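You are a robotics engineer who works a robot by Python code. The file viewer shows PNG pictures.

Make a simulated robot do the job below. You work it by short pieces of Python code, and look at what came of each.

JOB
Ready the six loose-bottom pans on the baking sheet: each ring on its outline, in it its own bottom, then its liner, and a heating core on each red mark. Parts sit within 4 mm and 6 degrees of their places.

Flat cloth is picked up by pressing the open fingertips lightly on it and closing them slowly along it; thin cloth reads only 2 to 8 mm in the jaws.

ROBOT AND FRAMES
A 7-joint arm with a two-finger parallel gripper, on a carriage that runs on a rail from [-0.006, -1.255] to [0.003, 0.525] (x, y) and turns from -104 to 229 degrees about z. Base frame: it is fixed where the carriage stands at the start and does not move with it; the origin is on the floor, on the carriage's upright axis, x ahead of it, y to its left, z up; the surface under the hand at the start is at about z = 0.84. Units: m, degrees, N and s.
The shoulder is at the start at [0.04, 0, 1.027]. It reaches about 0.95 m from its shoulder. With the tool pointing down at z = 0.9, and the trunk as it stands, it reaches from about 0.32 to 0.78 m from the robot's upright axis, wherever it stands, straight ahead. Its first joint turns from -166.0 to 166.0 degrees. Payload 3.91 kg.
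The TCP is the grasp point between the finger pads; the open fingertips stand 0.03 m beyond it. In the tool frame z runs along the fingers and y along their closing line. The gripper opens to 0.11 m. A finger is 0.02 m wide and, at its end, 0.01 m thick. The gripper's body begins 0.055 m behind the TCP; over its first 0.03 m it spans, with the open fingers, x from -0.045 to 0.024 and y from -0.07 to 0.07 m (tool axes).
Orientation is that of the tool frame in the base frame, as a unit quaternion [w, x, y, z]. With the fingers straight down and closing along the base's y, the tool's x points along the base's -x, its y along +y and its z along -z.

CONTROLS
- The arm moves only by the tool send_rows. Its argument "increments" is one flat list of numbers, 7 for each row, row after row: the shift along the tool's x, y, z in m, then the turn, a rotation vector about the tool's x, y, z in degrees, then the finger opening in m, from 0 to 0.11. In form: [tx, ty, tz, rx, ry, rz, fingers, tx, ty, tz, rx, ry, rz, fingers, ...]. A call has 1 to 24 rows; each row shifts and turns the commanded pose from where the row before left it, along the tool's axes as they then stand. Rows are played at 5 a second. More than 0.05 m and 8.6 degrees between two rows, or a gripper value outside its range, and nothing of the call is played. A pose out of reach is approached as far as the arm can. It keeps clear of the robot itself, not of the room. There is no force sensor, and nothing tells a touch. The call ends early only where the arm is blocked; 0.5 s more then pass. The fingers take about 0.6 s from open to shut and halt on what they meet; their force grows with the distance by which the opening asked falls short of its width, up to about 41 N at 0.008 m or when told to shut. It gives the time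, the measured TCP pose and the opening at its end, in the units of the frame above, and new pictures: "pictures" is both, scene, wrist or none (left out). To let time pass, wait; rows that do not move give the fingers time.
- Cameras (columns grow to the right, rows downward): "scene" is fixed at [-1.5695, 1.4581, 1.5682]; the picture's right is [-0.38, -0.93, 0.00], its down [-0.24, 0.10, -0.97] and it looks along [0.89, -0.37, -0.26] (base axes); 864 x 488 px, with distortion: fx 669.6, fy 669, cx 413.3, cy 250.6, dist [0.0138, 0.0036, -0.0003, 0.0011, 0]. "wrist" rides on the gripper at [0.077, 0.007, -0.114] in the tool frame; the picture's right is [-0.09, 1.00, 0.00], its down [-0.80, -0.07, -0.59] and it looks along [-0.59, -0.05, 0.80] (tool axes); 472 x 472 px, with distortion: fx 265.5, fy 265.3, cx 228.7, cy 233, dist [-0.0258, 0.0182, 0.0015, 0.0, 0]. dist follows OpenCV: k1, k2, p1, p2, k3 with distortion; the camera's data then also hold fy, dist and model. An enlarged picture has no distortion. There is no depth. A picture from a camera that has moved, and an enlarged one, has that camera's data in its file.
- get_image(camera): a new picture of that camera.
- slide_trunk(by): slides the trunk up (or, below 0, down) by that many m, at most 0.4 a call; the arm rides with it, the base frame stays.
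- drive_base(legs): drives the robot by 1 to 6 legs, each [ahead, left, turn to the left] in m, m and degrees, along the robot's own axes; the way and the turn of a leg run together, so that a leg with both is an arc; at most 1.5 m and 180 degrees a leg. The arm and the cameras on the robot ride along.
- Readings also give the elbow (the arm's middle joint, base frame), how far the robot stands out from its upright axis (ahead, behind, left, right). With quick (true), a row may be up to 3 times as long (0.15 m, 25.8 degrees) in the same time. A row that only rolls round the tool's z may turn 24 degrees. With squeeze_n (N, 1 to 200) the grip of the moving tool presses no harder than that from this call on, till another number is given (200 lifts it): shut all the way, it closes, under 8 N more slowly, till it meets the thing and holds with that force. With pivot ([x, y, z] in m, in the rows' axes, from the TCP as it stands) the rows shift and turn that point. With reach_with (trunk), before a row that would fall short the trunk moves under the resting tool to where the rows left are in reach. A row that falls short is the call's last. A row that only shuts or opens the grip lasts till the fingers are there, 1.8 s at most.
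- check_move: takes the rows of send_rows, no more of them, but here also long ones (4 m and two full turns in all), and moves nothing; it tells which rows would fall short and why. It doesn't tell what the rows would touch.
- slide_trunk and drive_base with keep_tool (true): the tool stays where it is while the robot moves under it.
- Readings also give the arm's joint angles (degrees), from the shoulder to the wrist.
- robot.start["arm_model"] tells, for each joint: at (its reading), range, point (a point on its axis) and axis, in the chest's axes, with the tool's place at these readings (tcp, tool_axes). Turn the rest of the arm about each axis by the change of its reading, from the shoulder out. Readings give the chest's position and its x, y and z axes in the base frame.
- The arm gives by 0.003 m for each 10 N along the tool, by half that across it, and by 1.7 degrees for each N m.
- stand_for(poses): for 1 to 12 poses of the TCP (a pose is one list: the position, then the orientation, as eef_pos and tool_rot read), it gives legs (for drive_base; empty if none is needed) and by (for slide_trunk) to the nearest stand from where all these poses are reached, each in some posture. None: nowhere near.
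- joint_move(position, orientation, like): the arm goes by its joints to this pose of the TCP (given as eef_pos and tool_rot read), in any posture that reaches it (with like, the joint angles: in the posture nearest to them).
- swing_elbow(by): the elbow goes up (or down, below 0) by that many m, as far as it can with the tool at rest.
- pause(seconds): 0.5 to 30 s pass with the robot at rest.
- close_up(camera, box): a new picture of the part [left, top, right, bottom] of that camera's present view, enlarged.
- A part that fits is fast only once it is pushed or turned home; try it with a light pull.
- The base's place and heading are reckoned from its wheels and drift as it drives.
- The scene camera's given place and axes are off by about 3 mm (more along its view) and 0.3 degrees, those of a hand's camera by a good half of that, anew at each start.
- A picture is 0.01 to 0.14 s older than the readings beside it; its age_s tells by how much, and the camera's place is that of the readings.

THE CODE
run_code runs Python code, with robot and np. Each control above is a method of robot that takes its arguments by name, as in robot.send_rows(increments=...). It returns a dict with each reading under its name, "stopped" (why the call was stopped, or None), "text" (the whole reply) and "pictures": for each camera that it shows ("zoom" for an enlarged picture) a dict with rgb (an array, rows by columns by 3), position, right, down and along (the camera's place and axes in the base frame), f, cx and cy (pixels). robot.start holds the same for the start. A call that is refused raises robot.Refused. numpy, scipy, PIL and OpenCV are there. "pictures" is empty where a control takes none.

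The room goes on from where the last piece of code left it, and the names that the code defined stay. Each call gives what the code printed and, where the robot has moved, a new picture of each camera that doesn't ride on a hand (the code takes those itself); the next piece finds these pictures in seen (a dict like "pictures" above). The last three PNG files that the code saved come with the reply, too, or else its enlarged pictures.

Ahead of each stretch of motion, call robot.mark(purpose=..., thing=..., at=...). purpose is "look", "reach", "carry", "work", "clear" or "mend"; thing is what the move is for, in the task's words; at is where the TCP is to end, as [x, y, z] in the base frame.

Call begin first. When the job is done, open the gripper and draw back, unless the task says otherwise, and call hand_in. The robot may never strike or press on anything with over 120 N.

Request:
begin()

```text
The code runs in /workdir/runs/start0.
time: 0.0
eef_pos: [0.4641, 0.0405, 1.0775]
tool_rot: [0.0, 0.0, 1.0, 0.0]
opening: 0.11
joint angles: [-13.1, 7.0, -8.3, 108.1, 1.1, 65.0, 4.4]
elbow: [0.1236, 0.0149, 1.3973]
trunk travel left (down, up): [-0.472, 0.118]
robot x, y, heading: [0.0007, 0.0004, -0.1]
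stands out: [0.509, 0.209, 0.735, 1.466]
chest position: [-0.0005, -0.0002, 1.0275]
chest axes: [[1.0, 0.0, 0.0], [0.0, 1.0, 0.0], [0.0, 0.0, 1.0]]
at 0 s; pictures: scene
```

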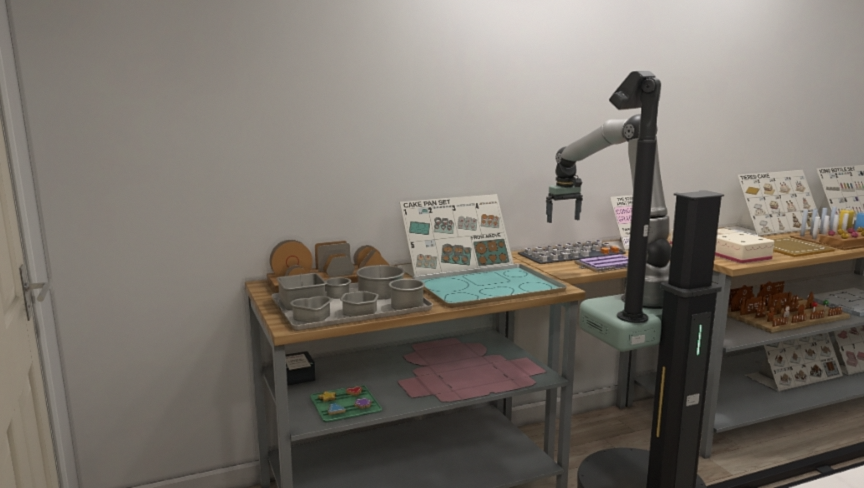

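```python
from PIL import Image
print(robot.start.keys())
print(robot.start['text'])
print(robot.start['arm_model'])
def sv(p,name,scale=1):
    im=Image.fromarray(np.asarray(p['rgb']).astype(np.uint8))
    if scale!=1: im=im.resize((int(im.width*scale),int(im.height*scale)),Image.LANCZOS)
    im.save(name)
r=robot.close_up(camera='scene',box=[390,185,520,285]); sv(r['pictures']['zoom'],'a.png'); print({k:v for k,v in r['pictures']['zoom'].items() if k!='rgb'}, r['pictures']['zoom']['rgb'].shape)
r=robot.close_up(camera='scene',box=[255,225,445,340]); sv(r['pictures']['zoom'],'b.png')
r=robot.get_image(camera='wrist'); sv(r['pictures']['wrist'],'c.png',2);print({k:v for k,v in r['pictures']['wrist'].items() if k!='rgb'})
```

```text
dict_keys(['stopped', 'text', 'time', 'eef_pos', 'tool_rot', 'opening', 'joint angles', 'elbow', 'trunk travel left (down, up)', 'robot x, y, heading', 'stands out', 'chest position', 'chest axes', 'pictures', 'arm_model'])
time: 0.0
eef_pos: [0.4641, 0.0405, 1.0775]
tool_rot: [0.0, 0.0, 1.0, 0.0]
opening: 0.11
joint angles: [-13.1, 7.0, -8.3, 108.1, 1.1, 65.0, 4.4]
elbow: [0.1236, 0.0149, 1.3973]
trunk travel left (down, up): [-0.472, 0.118]
robot x, y, heading: [0.0007, 0.0004, -0.1]
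stands out: [0.509, 0.209, 0.735, 1.466]
chest position: [-0.0005, -0.0002, 1.0275]
chest axes: [[1.0, 0.0, 0.0], [0.0, 1.0, 0.0], [0.0, 0.0, 1.0]]
{'at': [-13.14, 6.99, -8.33, 108.06, 1.1, 65.02, 4.41], 'range': [[-164.0, 164.0], [-84.0, 118.0], [-147.0, 147.0], [2.0, 147.0], [-164.0, 164.0], [-115.0, 115.0], [-172.0, 172.0]], 'point': [[0.04, 0.0, -0.16], [0.04, 0.0, 0.0], [0.0535, 0.0032, 0.1132], [0.1224, 0.0136, 0.3726], [0.2424, 0.0236, 0.3582], [0.4636, 0.0406, 0.2549], [0.4637, 0.0406, 0.1849]], 'axis': [[0.0, 0.0, -1.0], [-0.2273, 0.9738, 0.0], [0.1185, 0.0277, 0.9926], [-0.0849, 0.9962, -0.0176], [0.9038, 0.0696, -0.4223], [-0.0768, 0.997, -0.0002], [0.0, -0.0002, -1.0]], 'slides': [False, False, False, False, False, False, False], 'tcp': [0.4637, 0.0406, 0.0499], 'tool_axes': [[-1.0, 0.0001, 0.0], [0.0001, 1.0, -0.0002], [0.0, -0.0002, -1.0]]}
{'position': array([-1.5695,  1.4581,  1.5682]), 'right': array([-0.3785, -0.9256,  0.    ]), 'down': array([-0.2363,  0.0966, -0.9669]), 'along': array([ 0.8949, -0.3659, -0.2553]), 'f': 3255.3, 'cx': 229.4, 'cy': 318.9, 'age_s': 0.072} (486, 864, 3)
{'position': array([0.388 , 0.0477, 1.1921]), 'right': array([ 8.800e-02,  9.961e-01, -8.000e-04]), 'down': array([ 0.8016, -0.0703,  0.5937]), 'along': array([ 0.5914, -0.053 , -0.8047]), 'f': 265.5, 'cx': 228.7, 'cy': 233.0, 'fy': 265.3, 'dist': array([-0.0258,  0.0182,  0.0015,  0.    ,  0.    ]), 'model': 'radial', 'age_s': 0.021}
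at 0 s; pictures: a.png, b.png, c.png
```

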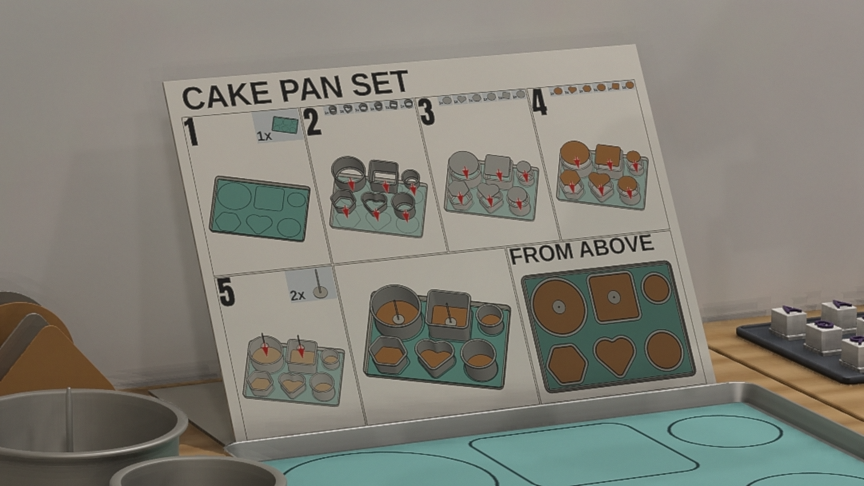

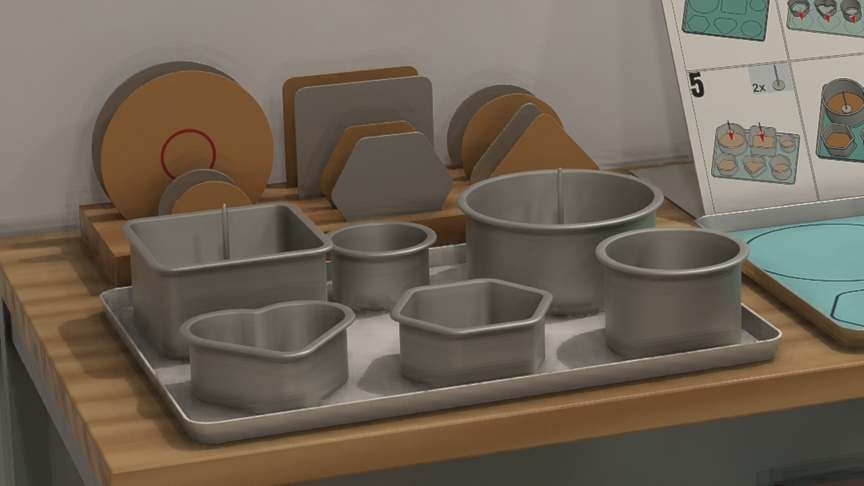

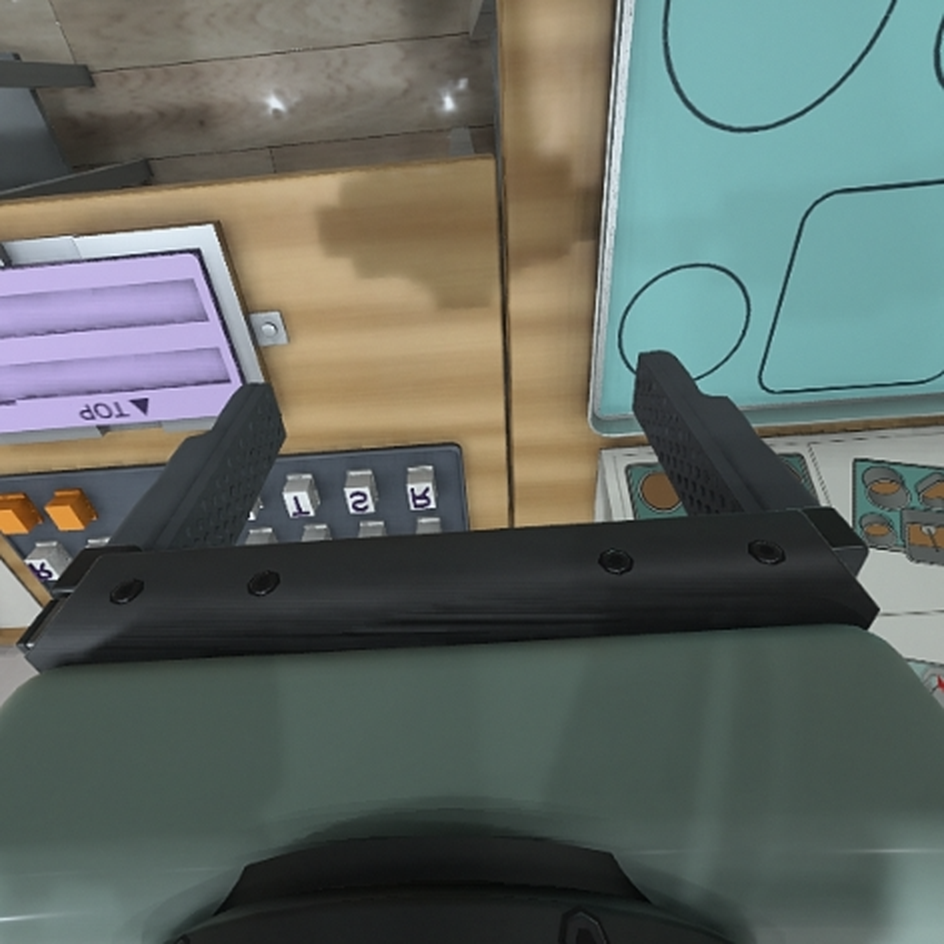

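```python
def cu(cam,box,name=None):
    r=robot.close_up(camera=cam,box=box); p=r['pictures']['zoom']
    if name: sv(p,name)
    return p
Z={}
Z['rack']=cu('scene',[262,230,402,308],'a.png')
Z['sheet']=cu('scene',[412,245,572,320],'b.png')
Z['card']=cu('scene',[440,225,520,275],'c.png')
for k,p in Z.items(): print({k:v for k,v in p.items() if k!='rgb'}, p['rgb'].shape)
```

```text
{'position': array([-1.5695,  1.4581,  1.5682]), 'right': array([-0.3785, -0.9256,  0.    ]), 'down': array([-0.2363,  0.0966, -0.9669]), 'along': array([ 0.8949, -0.3659, -0.2553]), 'f': 4132.7, 'cx': 933.9, 'cy': 129.3, 'age_s': 0.072} (486, 864, 3)
{'position': array([-1.5695,  1.4581,  1.5682]), 'right': array([-0.3785, -0.9256,  0.    ]), 'down': array([-0.2363,  0.0966, -0.9669]), 'along': array([ 0.8949, -0.3659, -0.2553]), 'f': 3621.5, 'cx': 7.1, 'cy': 70.4, 'age_s': 0.072} (486, 864, 3)
{'position': array([-1.5695,  1.4581,  1.5682]), 'right': array([-0.3785, -0.9256,  0.    ]), 'down': array([-0.2363,  0.0966, -0.9669]), 'along': array([ 0.8949, -0.3659, -0.2553]), 'f': 6510.6, 'cx': -216.3, 'cy': 248.8, 'age_s': 0.072} (486, 864, 3)
at 0 s; pictures: a.png, b.png, c.png
```

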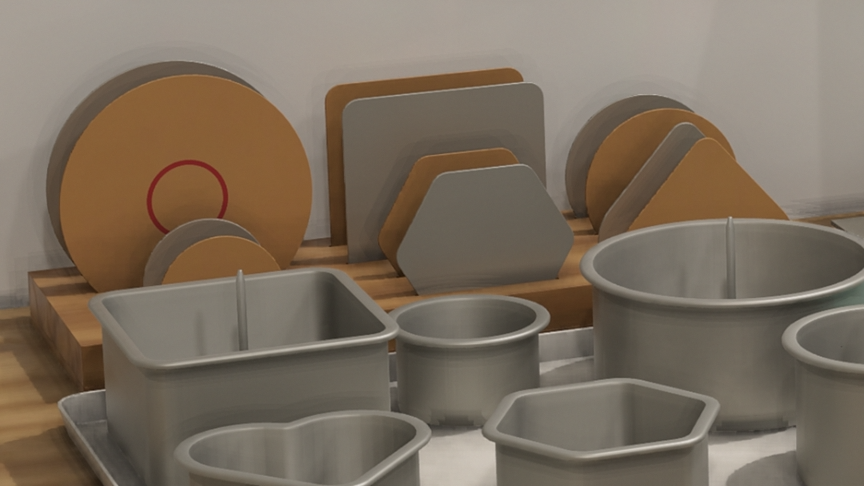

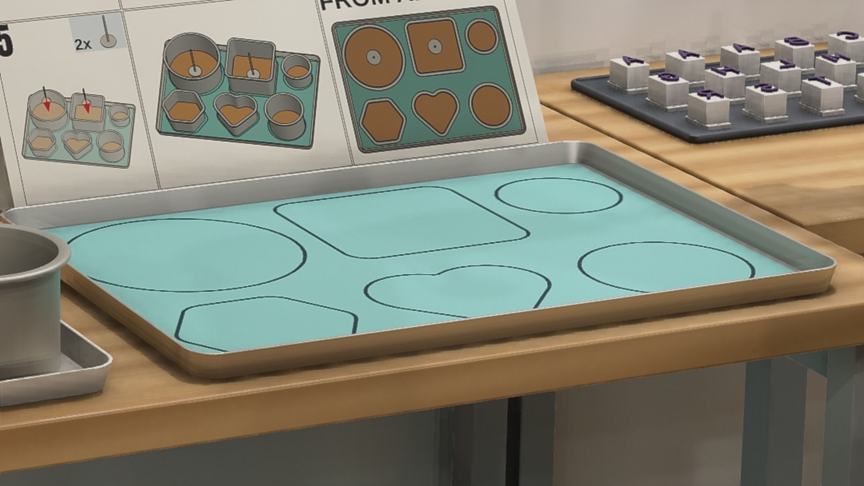

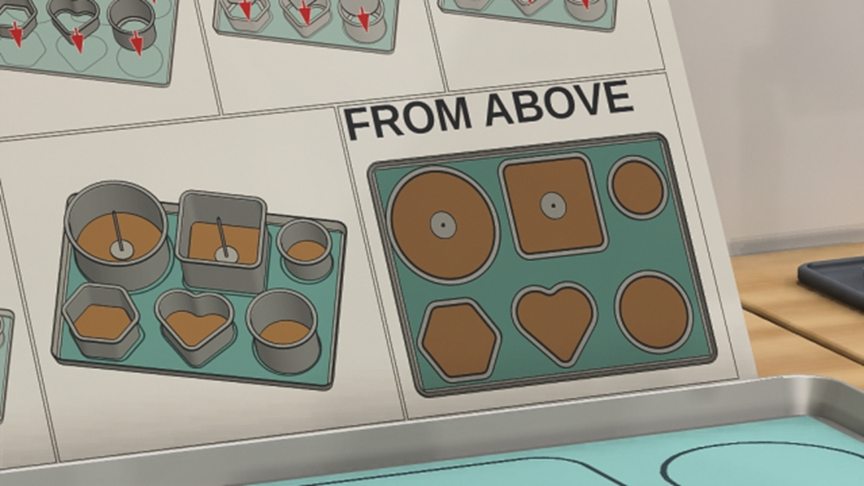

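```python
import cv2
from scipy.spatial.transform import Rotation as Rot
from scipy.optimize import least_squares
def camR(p): 
    R=np.array([p['right'],p['down'],p['along']],float).T
    U,_,Vt=np.linalg.svd(R); return U@Vt
def Kd(p):
    K=np.array([[p['f'],0,p['cx']],[0,p.get('fy',p['f']),p['cy']],[0,0,1.]])
    d=np.array(p.get('dist',np.zeros(5)),float); return K,d
def rays(p,uv):
    uv=np.atleast_2d(np.array(uv,float)); K,d=Kd(p)
    n=cv2.undistortPoints(uv.reshape(-1,1,2),K,d).reshape(-1,2)
    v=np.c_[n,np.ones(len(n))]@camR(p).T
    return v/np.linalg.norm(v,axis=1)[:,None]
def bp(p,uv,z):
    v=rays(p,uv); o=np.array(p['position'],float)
    return o+v*((z-o[2])/v[:,2])[:,None]
def bpl(p,uv,p0,n):
    v=rays(p,uv); o=np.array(p['position'],float); n=np.array(n,float)
    return o+v*(((np.array(p0)-o)@n)/(v@n))[:,None]
def proj(p,P):
    P=np.atleast_2d(np.array(P,float)); K,d=Kd(p)
    c=(P-np.array(p['position']))@camR(p)
    uv,_=cv2.projectPoints(c.reshape(-1,1,3),np.zeros(3),np.zeros(3),K,d)
    return uv.reshape(-1,2)
np.set_printoptions(precision=4,suppress=True,linewidth=160)
p=Z['sheet']
for n,uv in dict(big=[(68,250),(306,256),(185,219),(185,292)],sq=[(275,208),(450,186),(529,234),(350,258)],small=[(496,194),(622,198),(558,178),(558,213)],med=[(579,266),(754,271),(660,242)],heart=[(365,291),(550,284),(437,274)],hexa=[(177,333),(183,311),(268,297),(355,315)]).items():
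    print(n,bp(p,uv,0.842)[:,:2].round(3).tolist())
print('sheet corners',bp(p,[(5,212),(578,142),(835,262),(200,353)],0.86))
Z['tray']=cu('scene',[255,225,445,340])
p=Z['tray']
print('tray corners',bp(p,[(100,292),(195,422),(780,332)],0.86))
print('table',bp(p,[(0,238),(112,478),(864,355)],0.84))
w=robot.get_image(camera='wrist')['pictures']['wrist']; W0=w
print('wrist small',bp(w,np.array([(620,335),(749,305),(690,264)])/2,0.842))
print('wrist med',bp(w,np.array([(665,30),(745,130),(893,0)])/2,0.842))
print('wrist sq',bp(w,np.array([(762,385),(815,197)])/2,0.842))
```

```text
big [[0.53, 0.556], [0.459, 0.416], [0.564, 0.455], [0.421, 0.522]]
sq [[0.564, 0.387], [0.565, 0.25], [0.446, 0.256], [0.444, 0.391]]
small [[0.536, 0.23], [0.494, 0.154], [0.554, 0.17], [0.48, 0.213]]
med [[0.373, 0.261], [0.32, 0.161], [0.397, 0.184]]
heart [[0.379, 0.414], [0.347, 0.298], [0.393, 0.355]]
hexa [[0.35, 0.56], [0.387, 0.539], [0.392, 0.477], [0.339, 0.443]]
sheet corners [[0.5711 0.5843 0.86  ]
 [0.5741 0.142  0.86  ]
 [0.2699 0.1352 0.86  ]
 [0.2641 0.5851 0.86  ]]
tray corners [[0.5672 1.0939 0.86  ]
 [0.2594 1.0865 0.86  ]
 [0.278  0.6372 0.86  ]]
table [[0.8062 1.1355 0.84  ]
 [0.2291 1.1506 0.84  ]
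 [0.258  0.5763 0.84  ]]
wrist small [[0.5422 0.1473 0.842 ]
 [0.5279 0.2322 0.842 ]
 [0.4972 0.1879 0.842 ]]
wrist med [[0.3769 0.1553 0.842 ]
 [0.425  0.2064 0.842 ]
 [0.3766 0.2657 0.842 ]]
wrist sq [[0.5904 0.256  0.842 ]
 [0.4636 0.2562 0.842 ]]
at 0 s; pictures: 008_zoom.png
```

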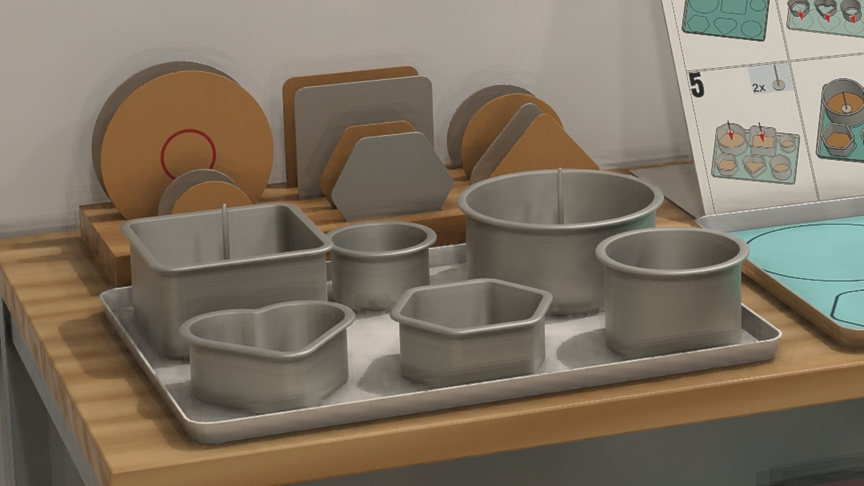

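```python
Z['r1']=cu('scene',[262,235,342,310],'a.png')
Z['r2']=cu('scene',[345,258,435,315],'b.png')
Z['r3']=cu('scene',[270,280,385,335],'c.png')
p=Z['rack']
print(bp(p,[(29,320),(83,392)],0.84))
for z in (0.87,0.875,0.88): print(z,bp(p,[(28,272),(83,347),(590,277)],z))
```

```text
[[0.7782 1.0725 0.84  ]
 [0.6325 1.0691 0.84  ]]
0.87 [[0.7759 1.0718 0.87  ]
 [0.6203 1.0699 0.87  ]
 [0.6418 0.7705 0.87  ]]
0.875 [[0.7591 1.0746 0.875 ]
 [0.6046 1.0727 0.875 ]
 [0.626  0.7754 0.875 ]]
0.88 [[0.7423 1.0774 0.88  ]
 [0.5889 1.0754 0.88  ]
 [0.6101 0.7803 0.88  ]]
at 0 s; pictures: a.png, b.png, c.png
```

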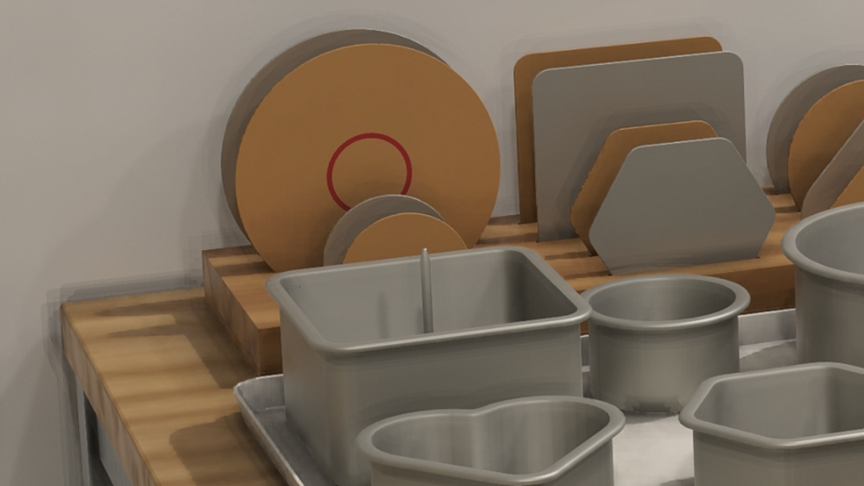

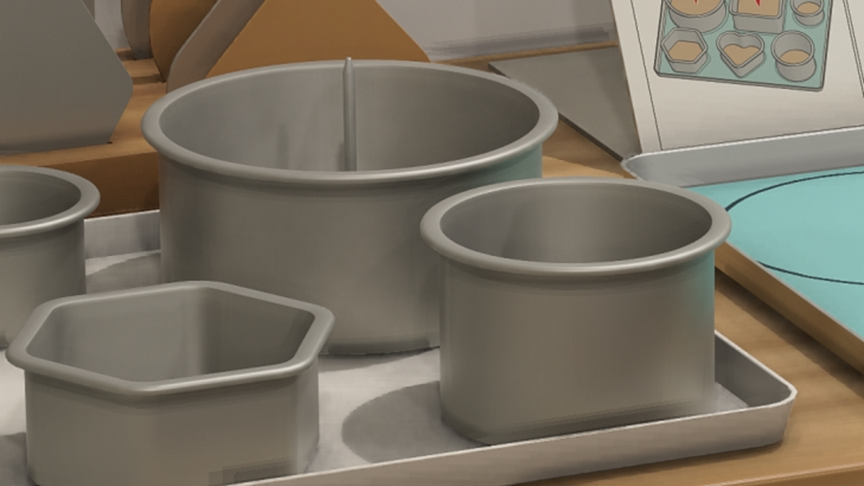

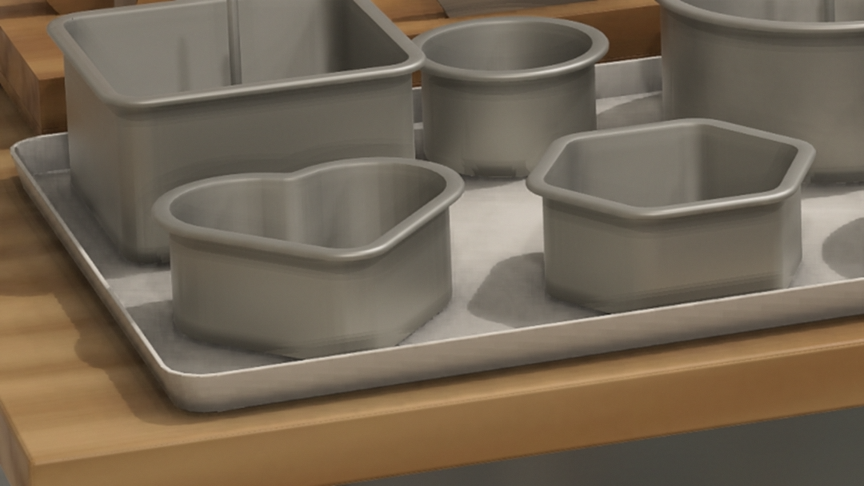

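```python
p=Z['r1']
print('rack corners',bp(p,[(203,250),(259,329)],0.868), bp(p,[(205,297),(262,372)],0.84))
print('slots',bp(p,[(611,274),(752,256),(590,255),(540,240),(521,222),(273,270),(480,238)],0.868))
for x in (0.70,0.72,0.74): print(x,bpl(p,[(368,43),(236,190),(500,160),(370,174)],(x,0,0),(1,0,0)).round(4).tolist())
print('sq',bpl(p,[(533,85),(743,65),(640,60)],(0.72,0,0),(1,0,0)))
p=Z['r2']
print('big',bp(p,[(142,128),(558,113),(350,59),(350,183)],0.917).mean(0),'med',bp(p,[(420,230),(731,222),(575,178),(575,275)],0.917).mean(0))
p=Z['r3']
print('small',bp(p,[(410,47),(609,43),(510,16),(510,80)],0.892).mean(0),'hex',bp(p,[(530,182),(565,139),(705,121),(812,147),(788,193),(640,213)],0.892),'heart',bp(p,[(158,208),(290,176),(460,180),(350,254)],0.892))
p=Z['r1']; print('sq',bp(p,[(270,278),(520,250),(590,315),(325,352)],0.917))
```

```text
rack corners [[0.7839 1.0699 0.868 ]
 [0.6276 1.069  0.868 ]] [[0.7857 1.0701 0.84  ]
 [0.6401 1.0664 0.84  ]]
slots [[0.6532 0.8709 0.868 ]
 [0.6566 0.7892 0.868 ]
 [0.6926 0.8722 0.868 ]
 [0.7317 0.8906 0.868 ]
 [0.7709 0.8916 0.868 ]
 [0.7309 1.0412 0.868 ]
 [0.7484 0.9209 0.868 ]]
0.7 [[0.7, 0.9891, 0.9991], [0.7, 1.0643, 0.9245], [0.7, 0.9192, 0.926], [0.7, 0.9914, 0.9257]]
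0.72 [[0.72, 0.985, 0.994], [0.72, 1.0609, 0.9188], [0.72, 0.9144, 0.9203], [0.72, 0.9873, 0.92]]
0.74 [[0.74, 0.9809, 0.989], [0.74, 1.0574, 0.9132], [0.74, 0.9097, 0.9147], [0.74, 0.9832, 0.9144]]
sq [[0.72   0.8941 0.9614]
 [0.72   0.7727 0.9611]
 [0.72   0.8325 0.9698]]
big [0.4913 0.736  0.917 ] med [0.3284 0.7044 0.917 ]
small [0.5218 0.8776 0.892 ] hex [[0.3377 0.9218 0.892 ]
 [0.3861 0.8924 0.892 ]
 [0.3868 0.8299 0.892 ]
 [0.3364 0.799  0.892 ]
 [0.2843 0.8277 0.892 ]
 [0.2836 0.8914 0.892 ]] heart [[0.3636 1.0709 0.892 ]
 [0.3827 1.0117 0.892 ]
 [0.3511 0.9479 0.892 ]
 [0.2802 1.0124 0.892 ]]
sq [[0.5566 1.0745 0.917 ]
 [0.5568 0.9445 0.917 ]
 [0.4345 0.9401 0.917 ]
 [0.4256 1.0738 0.917 ]]
at 0 s; pictures: none, as the robot has not moved
```

```python
LOG=[]
def state(r):
    global S
    S=dict(p=np.array(r['eef_pos'],float),q=np.array(r['tool_rot'],float),open=r['opening'],j=np.array(r['joint angles'],float),chest=np.array(r['chest position'],float),base=r['robot x, y, heading'],t=r['time'],elbow=r['elbow'],axes=np.array(r['chest axes'],float))
    S['R']=Rot.from_quat(np.r_[S['q'][1:],S['q'][0]]).as_matrix()
    return S
state(robot.start)
W0['tp']=S['p'].copy(); W0['tR']=S['R'].copy()
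robot.mark(purpose='reach',thing='large round ring',at=[0.467,0.565,1.0775])
r=robot.drive_base(legs=[[0.002,0.524,0]])
print(r['text']); state(r)
PICS={}
def shot(name,save=None,scale=2):
    r=robot.get_image(camera='wrist'); p=r['pictures']['wrist']
    p['tp']=S['p'].copy(); p['tR']=S['R'].copy(); PICS[name]=p
    if save: sv(p,save,scale)
    return p
p=shot('drive','a.png'); print({k:v for k,v in p.items() if k!='rgb'})
r=robot.get_image(camera='wrist'); print(r.keys(), r['text'])
```

```text
time: 3.2
eef_pos: [0.4667, 0.5643, 1.0774]
tool_rot: [0.0, -0.001, 1.0, 0.0]
opening: 0.11
joint angles: [-13.1, 7.0, -8.3, 108.1, 1.1, 65.0, 4.4]
elbow: [0.1247, 0.5377, 1.3983]
trunk travel left (down, up): [-0.472, 0.118]
robot x, y, heading: [0.0003, 0.5222, 0.2]
stands out: [0.509, 0.209, 0.277, 1.988]
chest position: [0.0014, 0.5227, 1.0282]
chest axes: [[1.0, 0.0015, 0.0], [-0.0015, 1.0, -0.0001], [0.0, 0.0001, 1.0]]
{'position': array([0.3904, 0.5714, 1.1911]), 'right': array([ 0.0872,  0.9962, -0.0003]), 'down': array([ 0.8004, -0.0699,  0.5954]), 'along': array([ 0.5931, -0.0522, -0.8034]), 'f': 265.5, 'cx': 228.7, 'cy': 233.0, 'fy': 265.3, 'dist': array([-0.0258,  0.0182,  0.0015,  0.    ,  0.    ]), 'model': 'radial', 'age_s': 0.042, 'tp': array([0.4667, 0.5643, 1.0774]), 'tR': array([[-1.   , -0.002,  0.   ],
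       [-0.002,  1.   ,  0.   ],
       [-0.   ,  0.   , -1.   ]])}
dict_keys(['stopped', 'text', 'taken', 'pictures']) taken
at 3 s; pictures: scene, a.png
```

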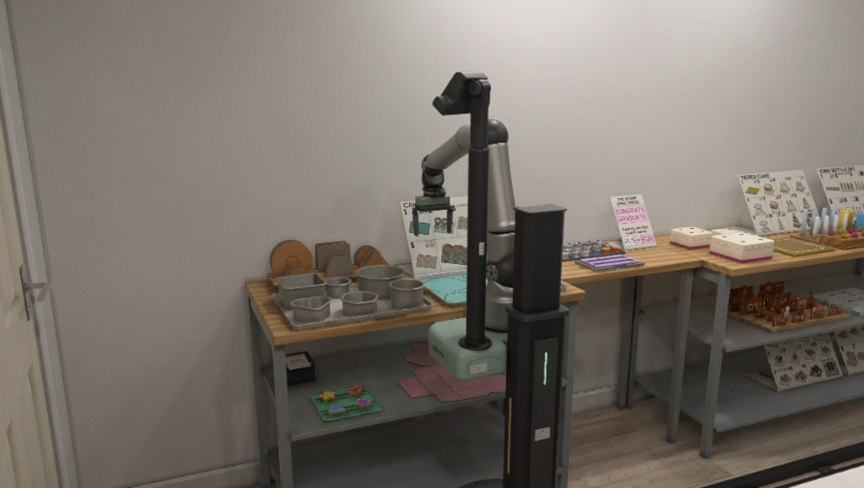

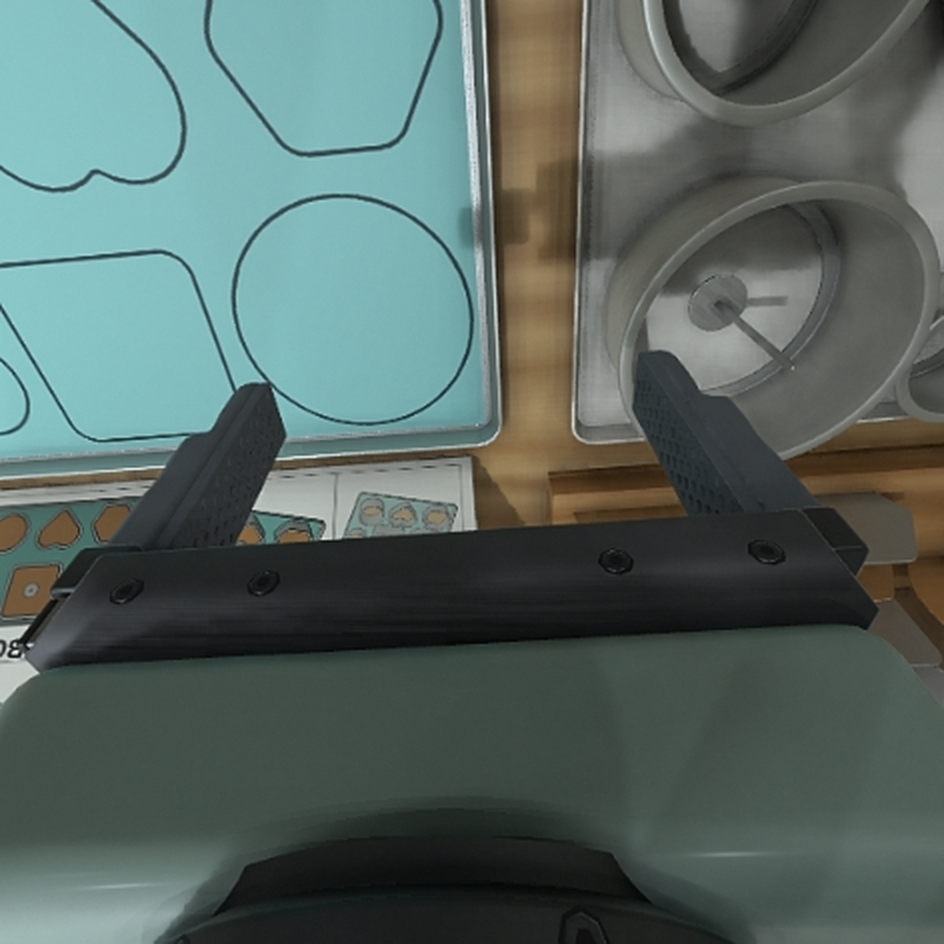

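```python
def wz(name,box,save=None):
    r=robot.close_up(camera='wrist',box=box); p=r['pictures']['zoom']
    p['tp']=S['p'].copy(); p['tR']=S['R'].copy(); PICS[name]=p
    if save: sv(p,save)
    return p
p=wz('d_big',[295,75,472,252],'a.png'); print({k:v for k,v in p.items() if k!='rgb'},p['rgb'].shape)
p=wz('d_med',[300,0,400,100],'b.png')
p=wz('d_out',[100,80,260,240],'c.png')
```

```text
{'position': array([0.3904, 0.5714, 1.1911]), 'right': array([ 0.0872,  0.9962, -0.0003]), 'down': array([ 0.8004, -0.0699,  0.5954]), 'along': array([ 0.5931, -0.0522, -0.8034]), 'f': 699.1, 'cx': -174.8, 'cy': 421.7, 'age_s': 0.042, 'tp': array([0.4667, 0.5643, 1.0774]), 'tR': array([[-1.   , -0.002,  0.   ],
       [-0.002,  1.   ,  0.   ],
       [-0.   ,  0.   , -1.   ]])} (472, 472, 3)
at 3 s; pictures: a.png, b.png, c.png
```

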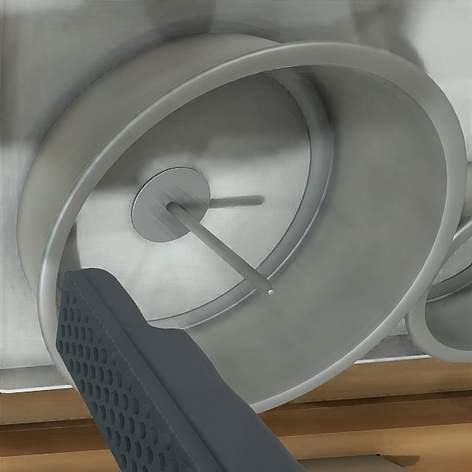

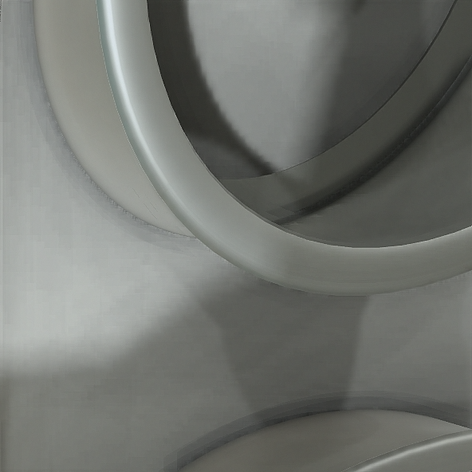

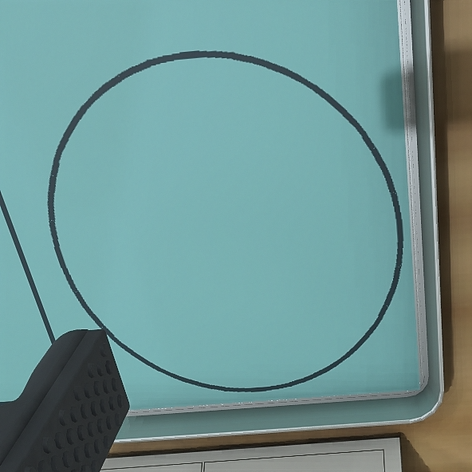

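```python
def ortho(p,z,xr,yr,res=0.0005):
    # picture: rows = x decreasing (far at top), cols = y decreasing (robot's view)
    xs=np.arange(xr[1],xr[0],-res); ys=np.arange(yr[1],yr[0],-res)
    X,Y=np.meshgrid(xs,ys,indexing='ij')
    P=np.c_[X.ravel(),Y.ravel(),np.full(X.size,z)]
    c=(P-np.array(p['position']))@camR(p); K,d=Kd(p)
    xn=c[:,0]/c[:,2]; yn=c[:,1]/c[:,2]; r2=xn**2+yn**2; k=1+d[0]*r2+d[1]*r2**2
    u=K[0,0]*(xn*k+2*d[2]*xn*yn+d[3]*(r2+2*xn**2))+K[0,2]; v=K[1,1]*(yn*k+d[2]*(r2+2*yn**2)+2*d[3]*xn*yn)+K[1,2]
    u[c[:,2]<0.01]=-10
    return cv2.remap(np.asarray(p['rgb']).astype(np.uint8),u.reshape(X.shape).astype(np.float32),v.reshape(X.shape).astype(np.float32),cv2.INTER_CUBIC)
def grid(im,xr,yr,res=0.0005,step=0.05):
    im=im.copy()
    for x in np.arange(np.ceil(xr[0]/step)*step,xr[1],step):
        r=int(round((xr[1]-x)/res)); cv2.line(im,(0,r),(im.shape[1],r),(255,255,0),1); cv2.putText(im,'%.3f'%x,(2,r-2),0,0.4,(255,0,0),1)
    for y in np.arange(np.ceil(yr[0]/step)*step,yr[1],step):
        c=int(round((yr[1]-y)/res)); cv2.line(im,(c,0),(c,im.shape[0]),(255,255,0),1); cv2.putText(im,'%.3f'%y,(c+2,12),0,0.4,(255,0,0),1)
    return im
xr=(0.25,0.65); yr=(0.1,0.62)
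a=ortho(W0,0.842,xr,yr); b=ortho(PICS['drive'],0.842,xr,yr); c=ortho(Z['sheet'],0.842,xr,yr)
g=lambda im: cv2.cvtColor(im,cv2.COLOR_RGB2GRAY)
Image.fromarray(grid(np.dstack([g(a),g(b),g(c)]),xr,yr)).save('a.png')
```

```text
at 3 s; pictures: a.png
```

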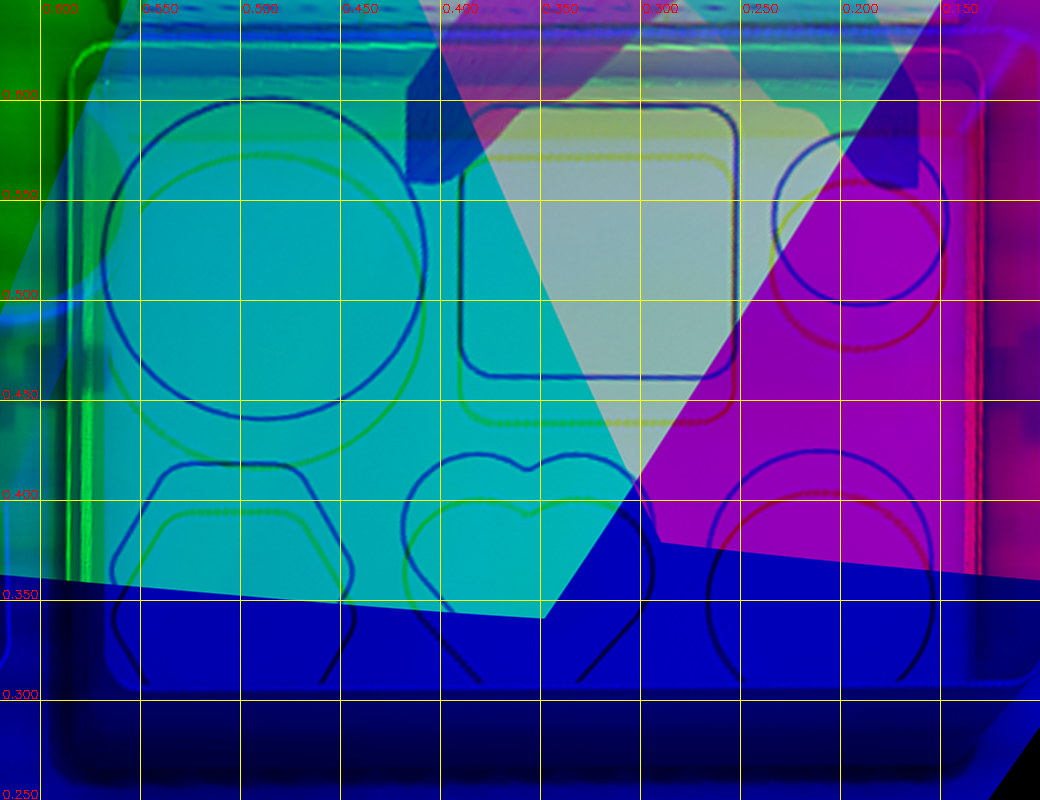

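```python
p=wz('d_rack',[392,225,472,345],'a.png')
p=wz('d_rack2',[265,200,465,290],'b.png')
xr=(0.55,0.85); yr=(0.58,1.1)
Image.fromarray(grid(ortho(PICS['drive'],0.868,xr,yr),xr,yr)).save('c.png')
```

```text
at 3 s; pictures: a.png, b.png, c.png
```

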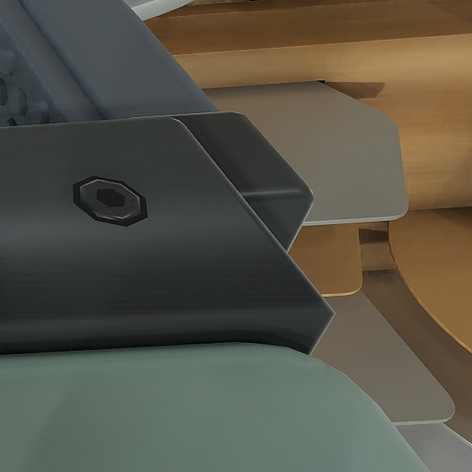

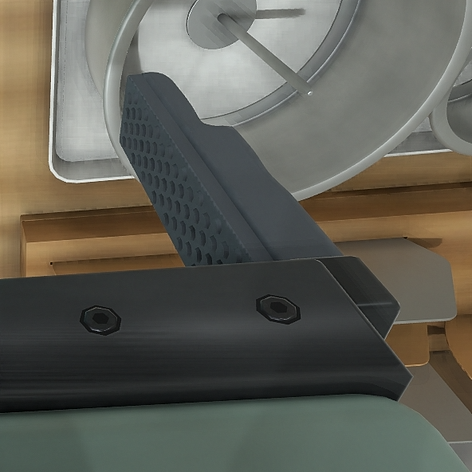

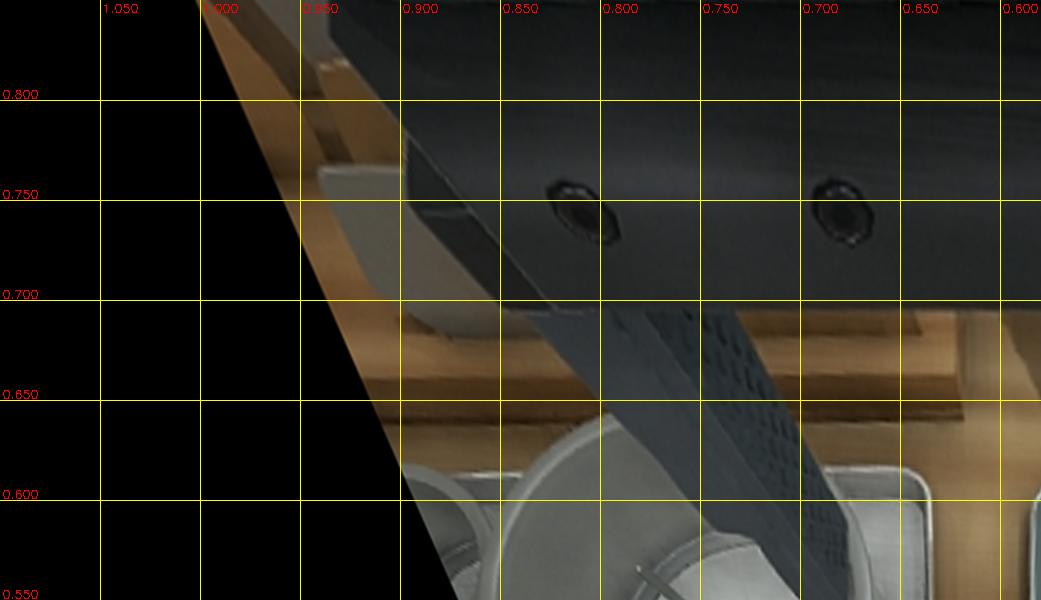

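```python
from scipy import ndimage as ndi
ZS=0.842
def dark_pts(p,z=ZS):
    im=np.asarray(p['rgb']).astype(float); g=im[...,1]
    bg=cv2.morphologyEx(g,cv2.MORPH_CLOSE,np.ones((15,15)))
    bgr=cv2.morphologyEx(im[...,0],cv2.MORPH_CLOSE,np.ones((15,15)))
    m=(g<0.62*bg)&(bg-bgr>25)&(bg>120)
    v,u=np.nonzero(m); return bp(p,np.c_[u,v],z)[:,:2]
def fitcirc(P,c0,R0,tol=0.006):
    c=np.array([*c0,R0])
    for t in (tol,0.003,0.002):
        d=np.hypot(*(P-c[:2]).T)-c[2]; Q=P[abs(d)<t]
        s=least_squares(lambda c:np.hypot(*(Q-c[:2]).T)-c[2],c); c=s.x
    return c,len(Q),np.std(s.fun)
P=dark_pts(PICS['d_out']); print('large',fitcirc(P,(0.521,0.488),0.08))
wz('d_sq',[0,110,130,240]); wz('d_hex',[95,0,225,130]); wz('d_heart',[0,0,110,110])
P0=dark_pts(W0); print('small',fitcirc(P0,(0.541,0.19),0.0435),'med',fitcirc(P0,(0.368,0.21),0.056))
def sd_poly(P,c,th,n,ap,rc):
    # signed distance to a regular rounded n-gon with apothem ap, first flat normal at angle th
    q=P-c; a=np.arctan2(q[:,1],q[:,0])-th; s=2*np.pi/n; a=(a+s/2)%s-s/2; r=np.hypot(*q.T)
    x=r*np.cos(a); y=abs(r*np.sin(a)); a0=ap-rc; h=a0*np.tan(s/2)
    return np.where(y>h,np.hypot(x-a0,y-h)*np.sign(x-a0+1e-12),x-a0)-rc
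def fitpoly(P,c0,n,ap,rc,th=0):
    x=np.array([*c0,th,ap,rc])
    f=lambda x,Q: sd_poly(Q,x[:2],x[2],n,x[3],x[4])
    for t in (0.006,0.003,0.002):
        Q=P[abs(f(x,P))<t]; s=least_squares(f,x,args=(Q,)); x=s.x
    return x,len(Q),np.std(s.fun)
print('sq',fitpoly(dark_pts(PICS['d_sq']),(0.529,0.3215),4,0.068,0.015))
print('hex',fitpoly(dark_pts(PICS['d_hex']),(0.364,0.504),6,0.054,0.012))
Ph=dark_pts(PICS['d_heart'])
def over(p,curves,name=None,scale=2,cols=None):
    im=cv2.resize(np.asarray(p['rgb']).astype(np.uint8),None,fx=scale,fy=scale,interpolation=cv2.INTER_CUBIC)
    C=cols or [(255,0,0),(0,255,0),(0,0,255),(255,0,255),(255,255,0),(0,255,255)]
    for i,c in enumerate(curves):
        uv=(proj(p,c)+0.5)*scale-0.5
        for a in uv:
            if np.all(abs(a)<5000): cv2.circle(im,(int(round(a[0])),int(round(a[1]))),1,C[i%len(C)],-1)
    if name: Image.fromarray(im).save(name)
    return im
def circ(c,R,z,n=90):
    t=np.linspace(0,2*np.pi,n,endpoint=False); return np.c_[c[0]+R*np.cos(t),c[1]+R*np.sin(t),np.full(n,z)]
def tube_sil(p,C,r):
    T=np.roll(C,-1,0)-np.roll(C,1,0); V=C-np.array(p['position']); N=np.cross(T,V); N/=np.linalg.norm(N,axis=1)[:,None]
    return C+r*N,C-r*N
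p=PICS['d_big']
print('core base',bp(p,[(131,215),(210,187),(182,167),(158,243)],0.8435))
print('lip inner',bp(p,[(265,73),(311,150),(280,230),(190,312)],0.8435)); print('outer bottom',bp(p,[(17,230),(70,95),(200,34)],0.842))
A,B=tube_sil(p,circ((0.518,0.735),0.0795,0.915),0.003)
over(p,[A,B,circ((0.518,0.735),0.078,0.842),circ((0.518,0.735),0.068,0.8435)],'a.png')
```

```text
large (array([0.5213, 0.4886, 0.0804]), 5867, np.float64(0.0007474895097118585))
small (array([0.5406, 0.1897, 0.0431]), 280, np.float64(0.0006980426846971096)) med (array([0.3688, 0.2104, 0.056 ]), 444, np.float64(0.0006965961584762164))
sq (array([ 0.5303,  0.3213, -0.0097,  0.0684,  0.0174]), 6646, np.float64(0.0007653176589444581))
hex (array([ 0.3643,  0.5045, -0.0065,  0.0543,  0.0174]), 6813, np.float64(0.0007256102772290317))
core base [[0.5304 0.7148 0.8435]
 [0.5194 0.7514 0.8435]
 [0.5083 0.7355 0.8435]
 [0.5468 0.7314 0.8435]]
lip inner [[0.469  0.7639 0.8435]
 [0.5055 0.7955 0.8435]
 [0.5451 0.7925 0.8435]
 [0.5892 0.7569 0.8435]]
outer bottom [[0.534  0.6582 0.842 ]
 [0.471  0.6777 0.842 ]
 [0.4507 0.7317 0.842 ]]
at 3 s; pictures: a.png
```

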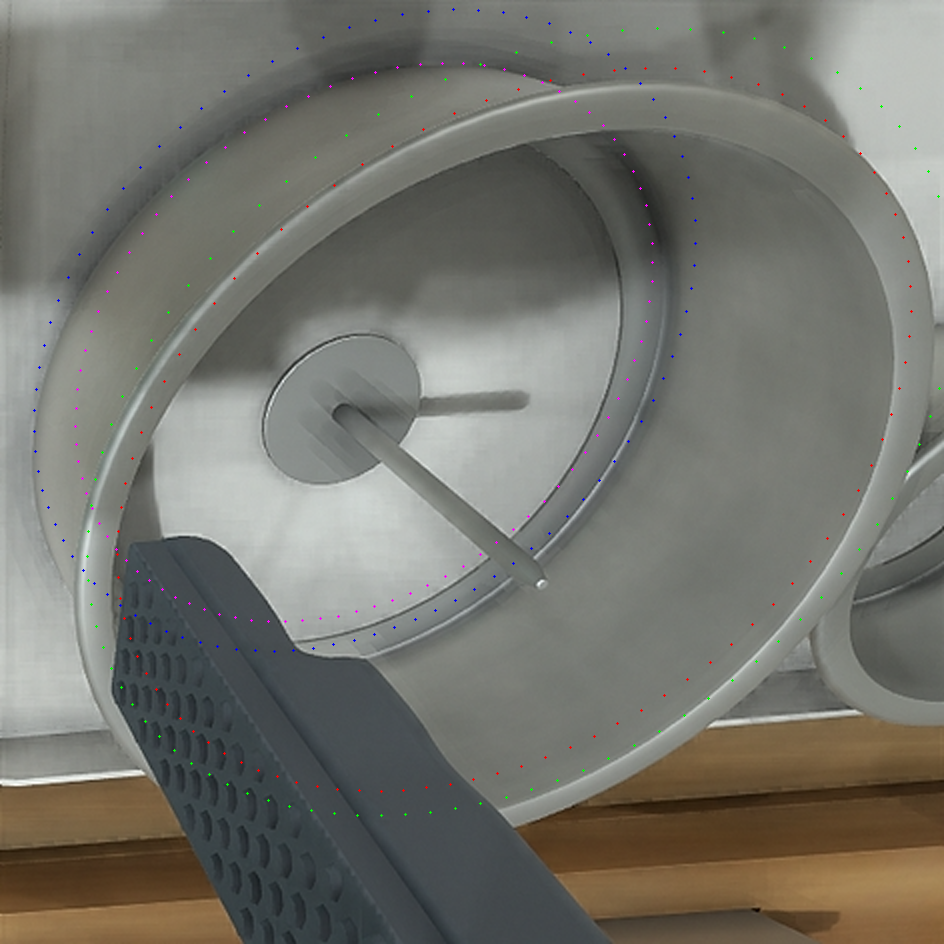

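```python
from scipy.spatial import cKDTree
def d2curve(uv,pts):
    # signed distance from pts to closed polyline uv
    t=cKDTree(uv); _,i=t.query(pts); T=uv[(i+1)%len(uv)]-uv[i-1]; T/=np.linalg.norm(T,axis=1)[:,None]
    e=pts-uv[i]; return e[:,0]*T[:,1]-e[:,1]*T[:,0]
h2=lambda L:(np.array(L,float)+0.5)/2-0.5
ro=h2([(78,610),(100,470),(190,305),(330,185),(500,103),(650,82),(800,122),(900,215),(933,340),(895,500),(780,660),(650,765),(530,820)])
ri=h2([(113,580),(152,445),(270,275),(400,190),(530,143),(650,129),(780,163),(865,240),(892,360)])
bo=h2([(35,460),(85,275),(200,150),(330,82),(440,65),(530,78)])
li=h2([(530,146),(595,205),(622,300),(600,420),(540,510),(470,580),(380,624),(300,641)])
p=PICS['d_big']
def mdl(x,n=720):
    A,B=tube_sil(p,circ(x[:2],x[2],x[3],n),x[4])
    return B,A,circ(x[:2],x[5],0.842,n),circ(x[:2],x[6],0.8435,n)
f=lambda x:np.concatenate([d2curve(proj(p,c),q) for c,q in zip(mdl(x),(ro,ri,bo,li))])
s=least_squares(f,[0.526,0.734,0.079,0.915,0.003,0.078,0.068],loss='soft_l1',diff_step=1e-4,x_scale=0.001); print(s.x,s.fun.round(1))
over(p,mdl(s.x,120),'a.png')
cb=bp(p,h2([(342,410)]),0.8435)[0]; print(cb)
o=np.array(p['position']); v=rays(p,h2([(541,583)]))[0]; t=((cb-o)[:2]@v[:2])/(v[:2]@v[:2]); print('tip',o+t*v)
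```

```text
[0.5271 0.7342 0.0798 0.9155 0.0034 0.0768 0.0654] [ 0.4  0.4 -2.8 -1.1 -1.6 -0.9  1.7  0.9  0.1  0.2  0.9 -0.5  0.   1.5  2.6 -2.3  0.2  1.5  0.7 -0.1 -3.3 -2.9  1.2 -1.6 -1.1 -0.4  0.8  0.4  0.2  0.2  1.
 -0.5  0.4 -2.2 -0.8 -0.1]
[0.5268 0.7338 0.8435]
tip [0.5267 0.7339 0.9413]
at 3 s; pictures: a.png
```

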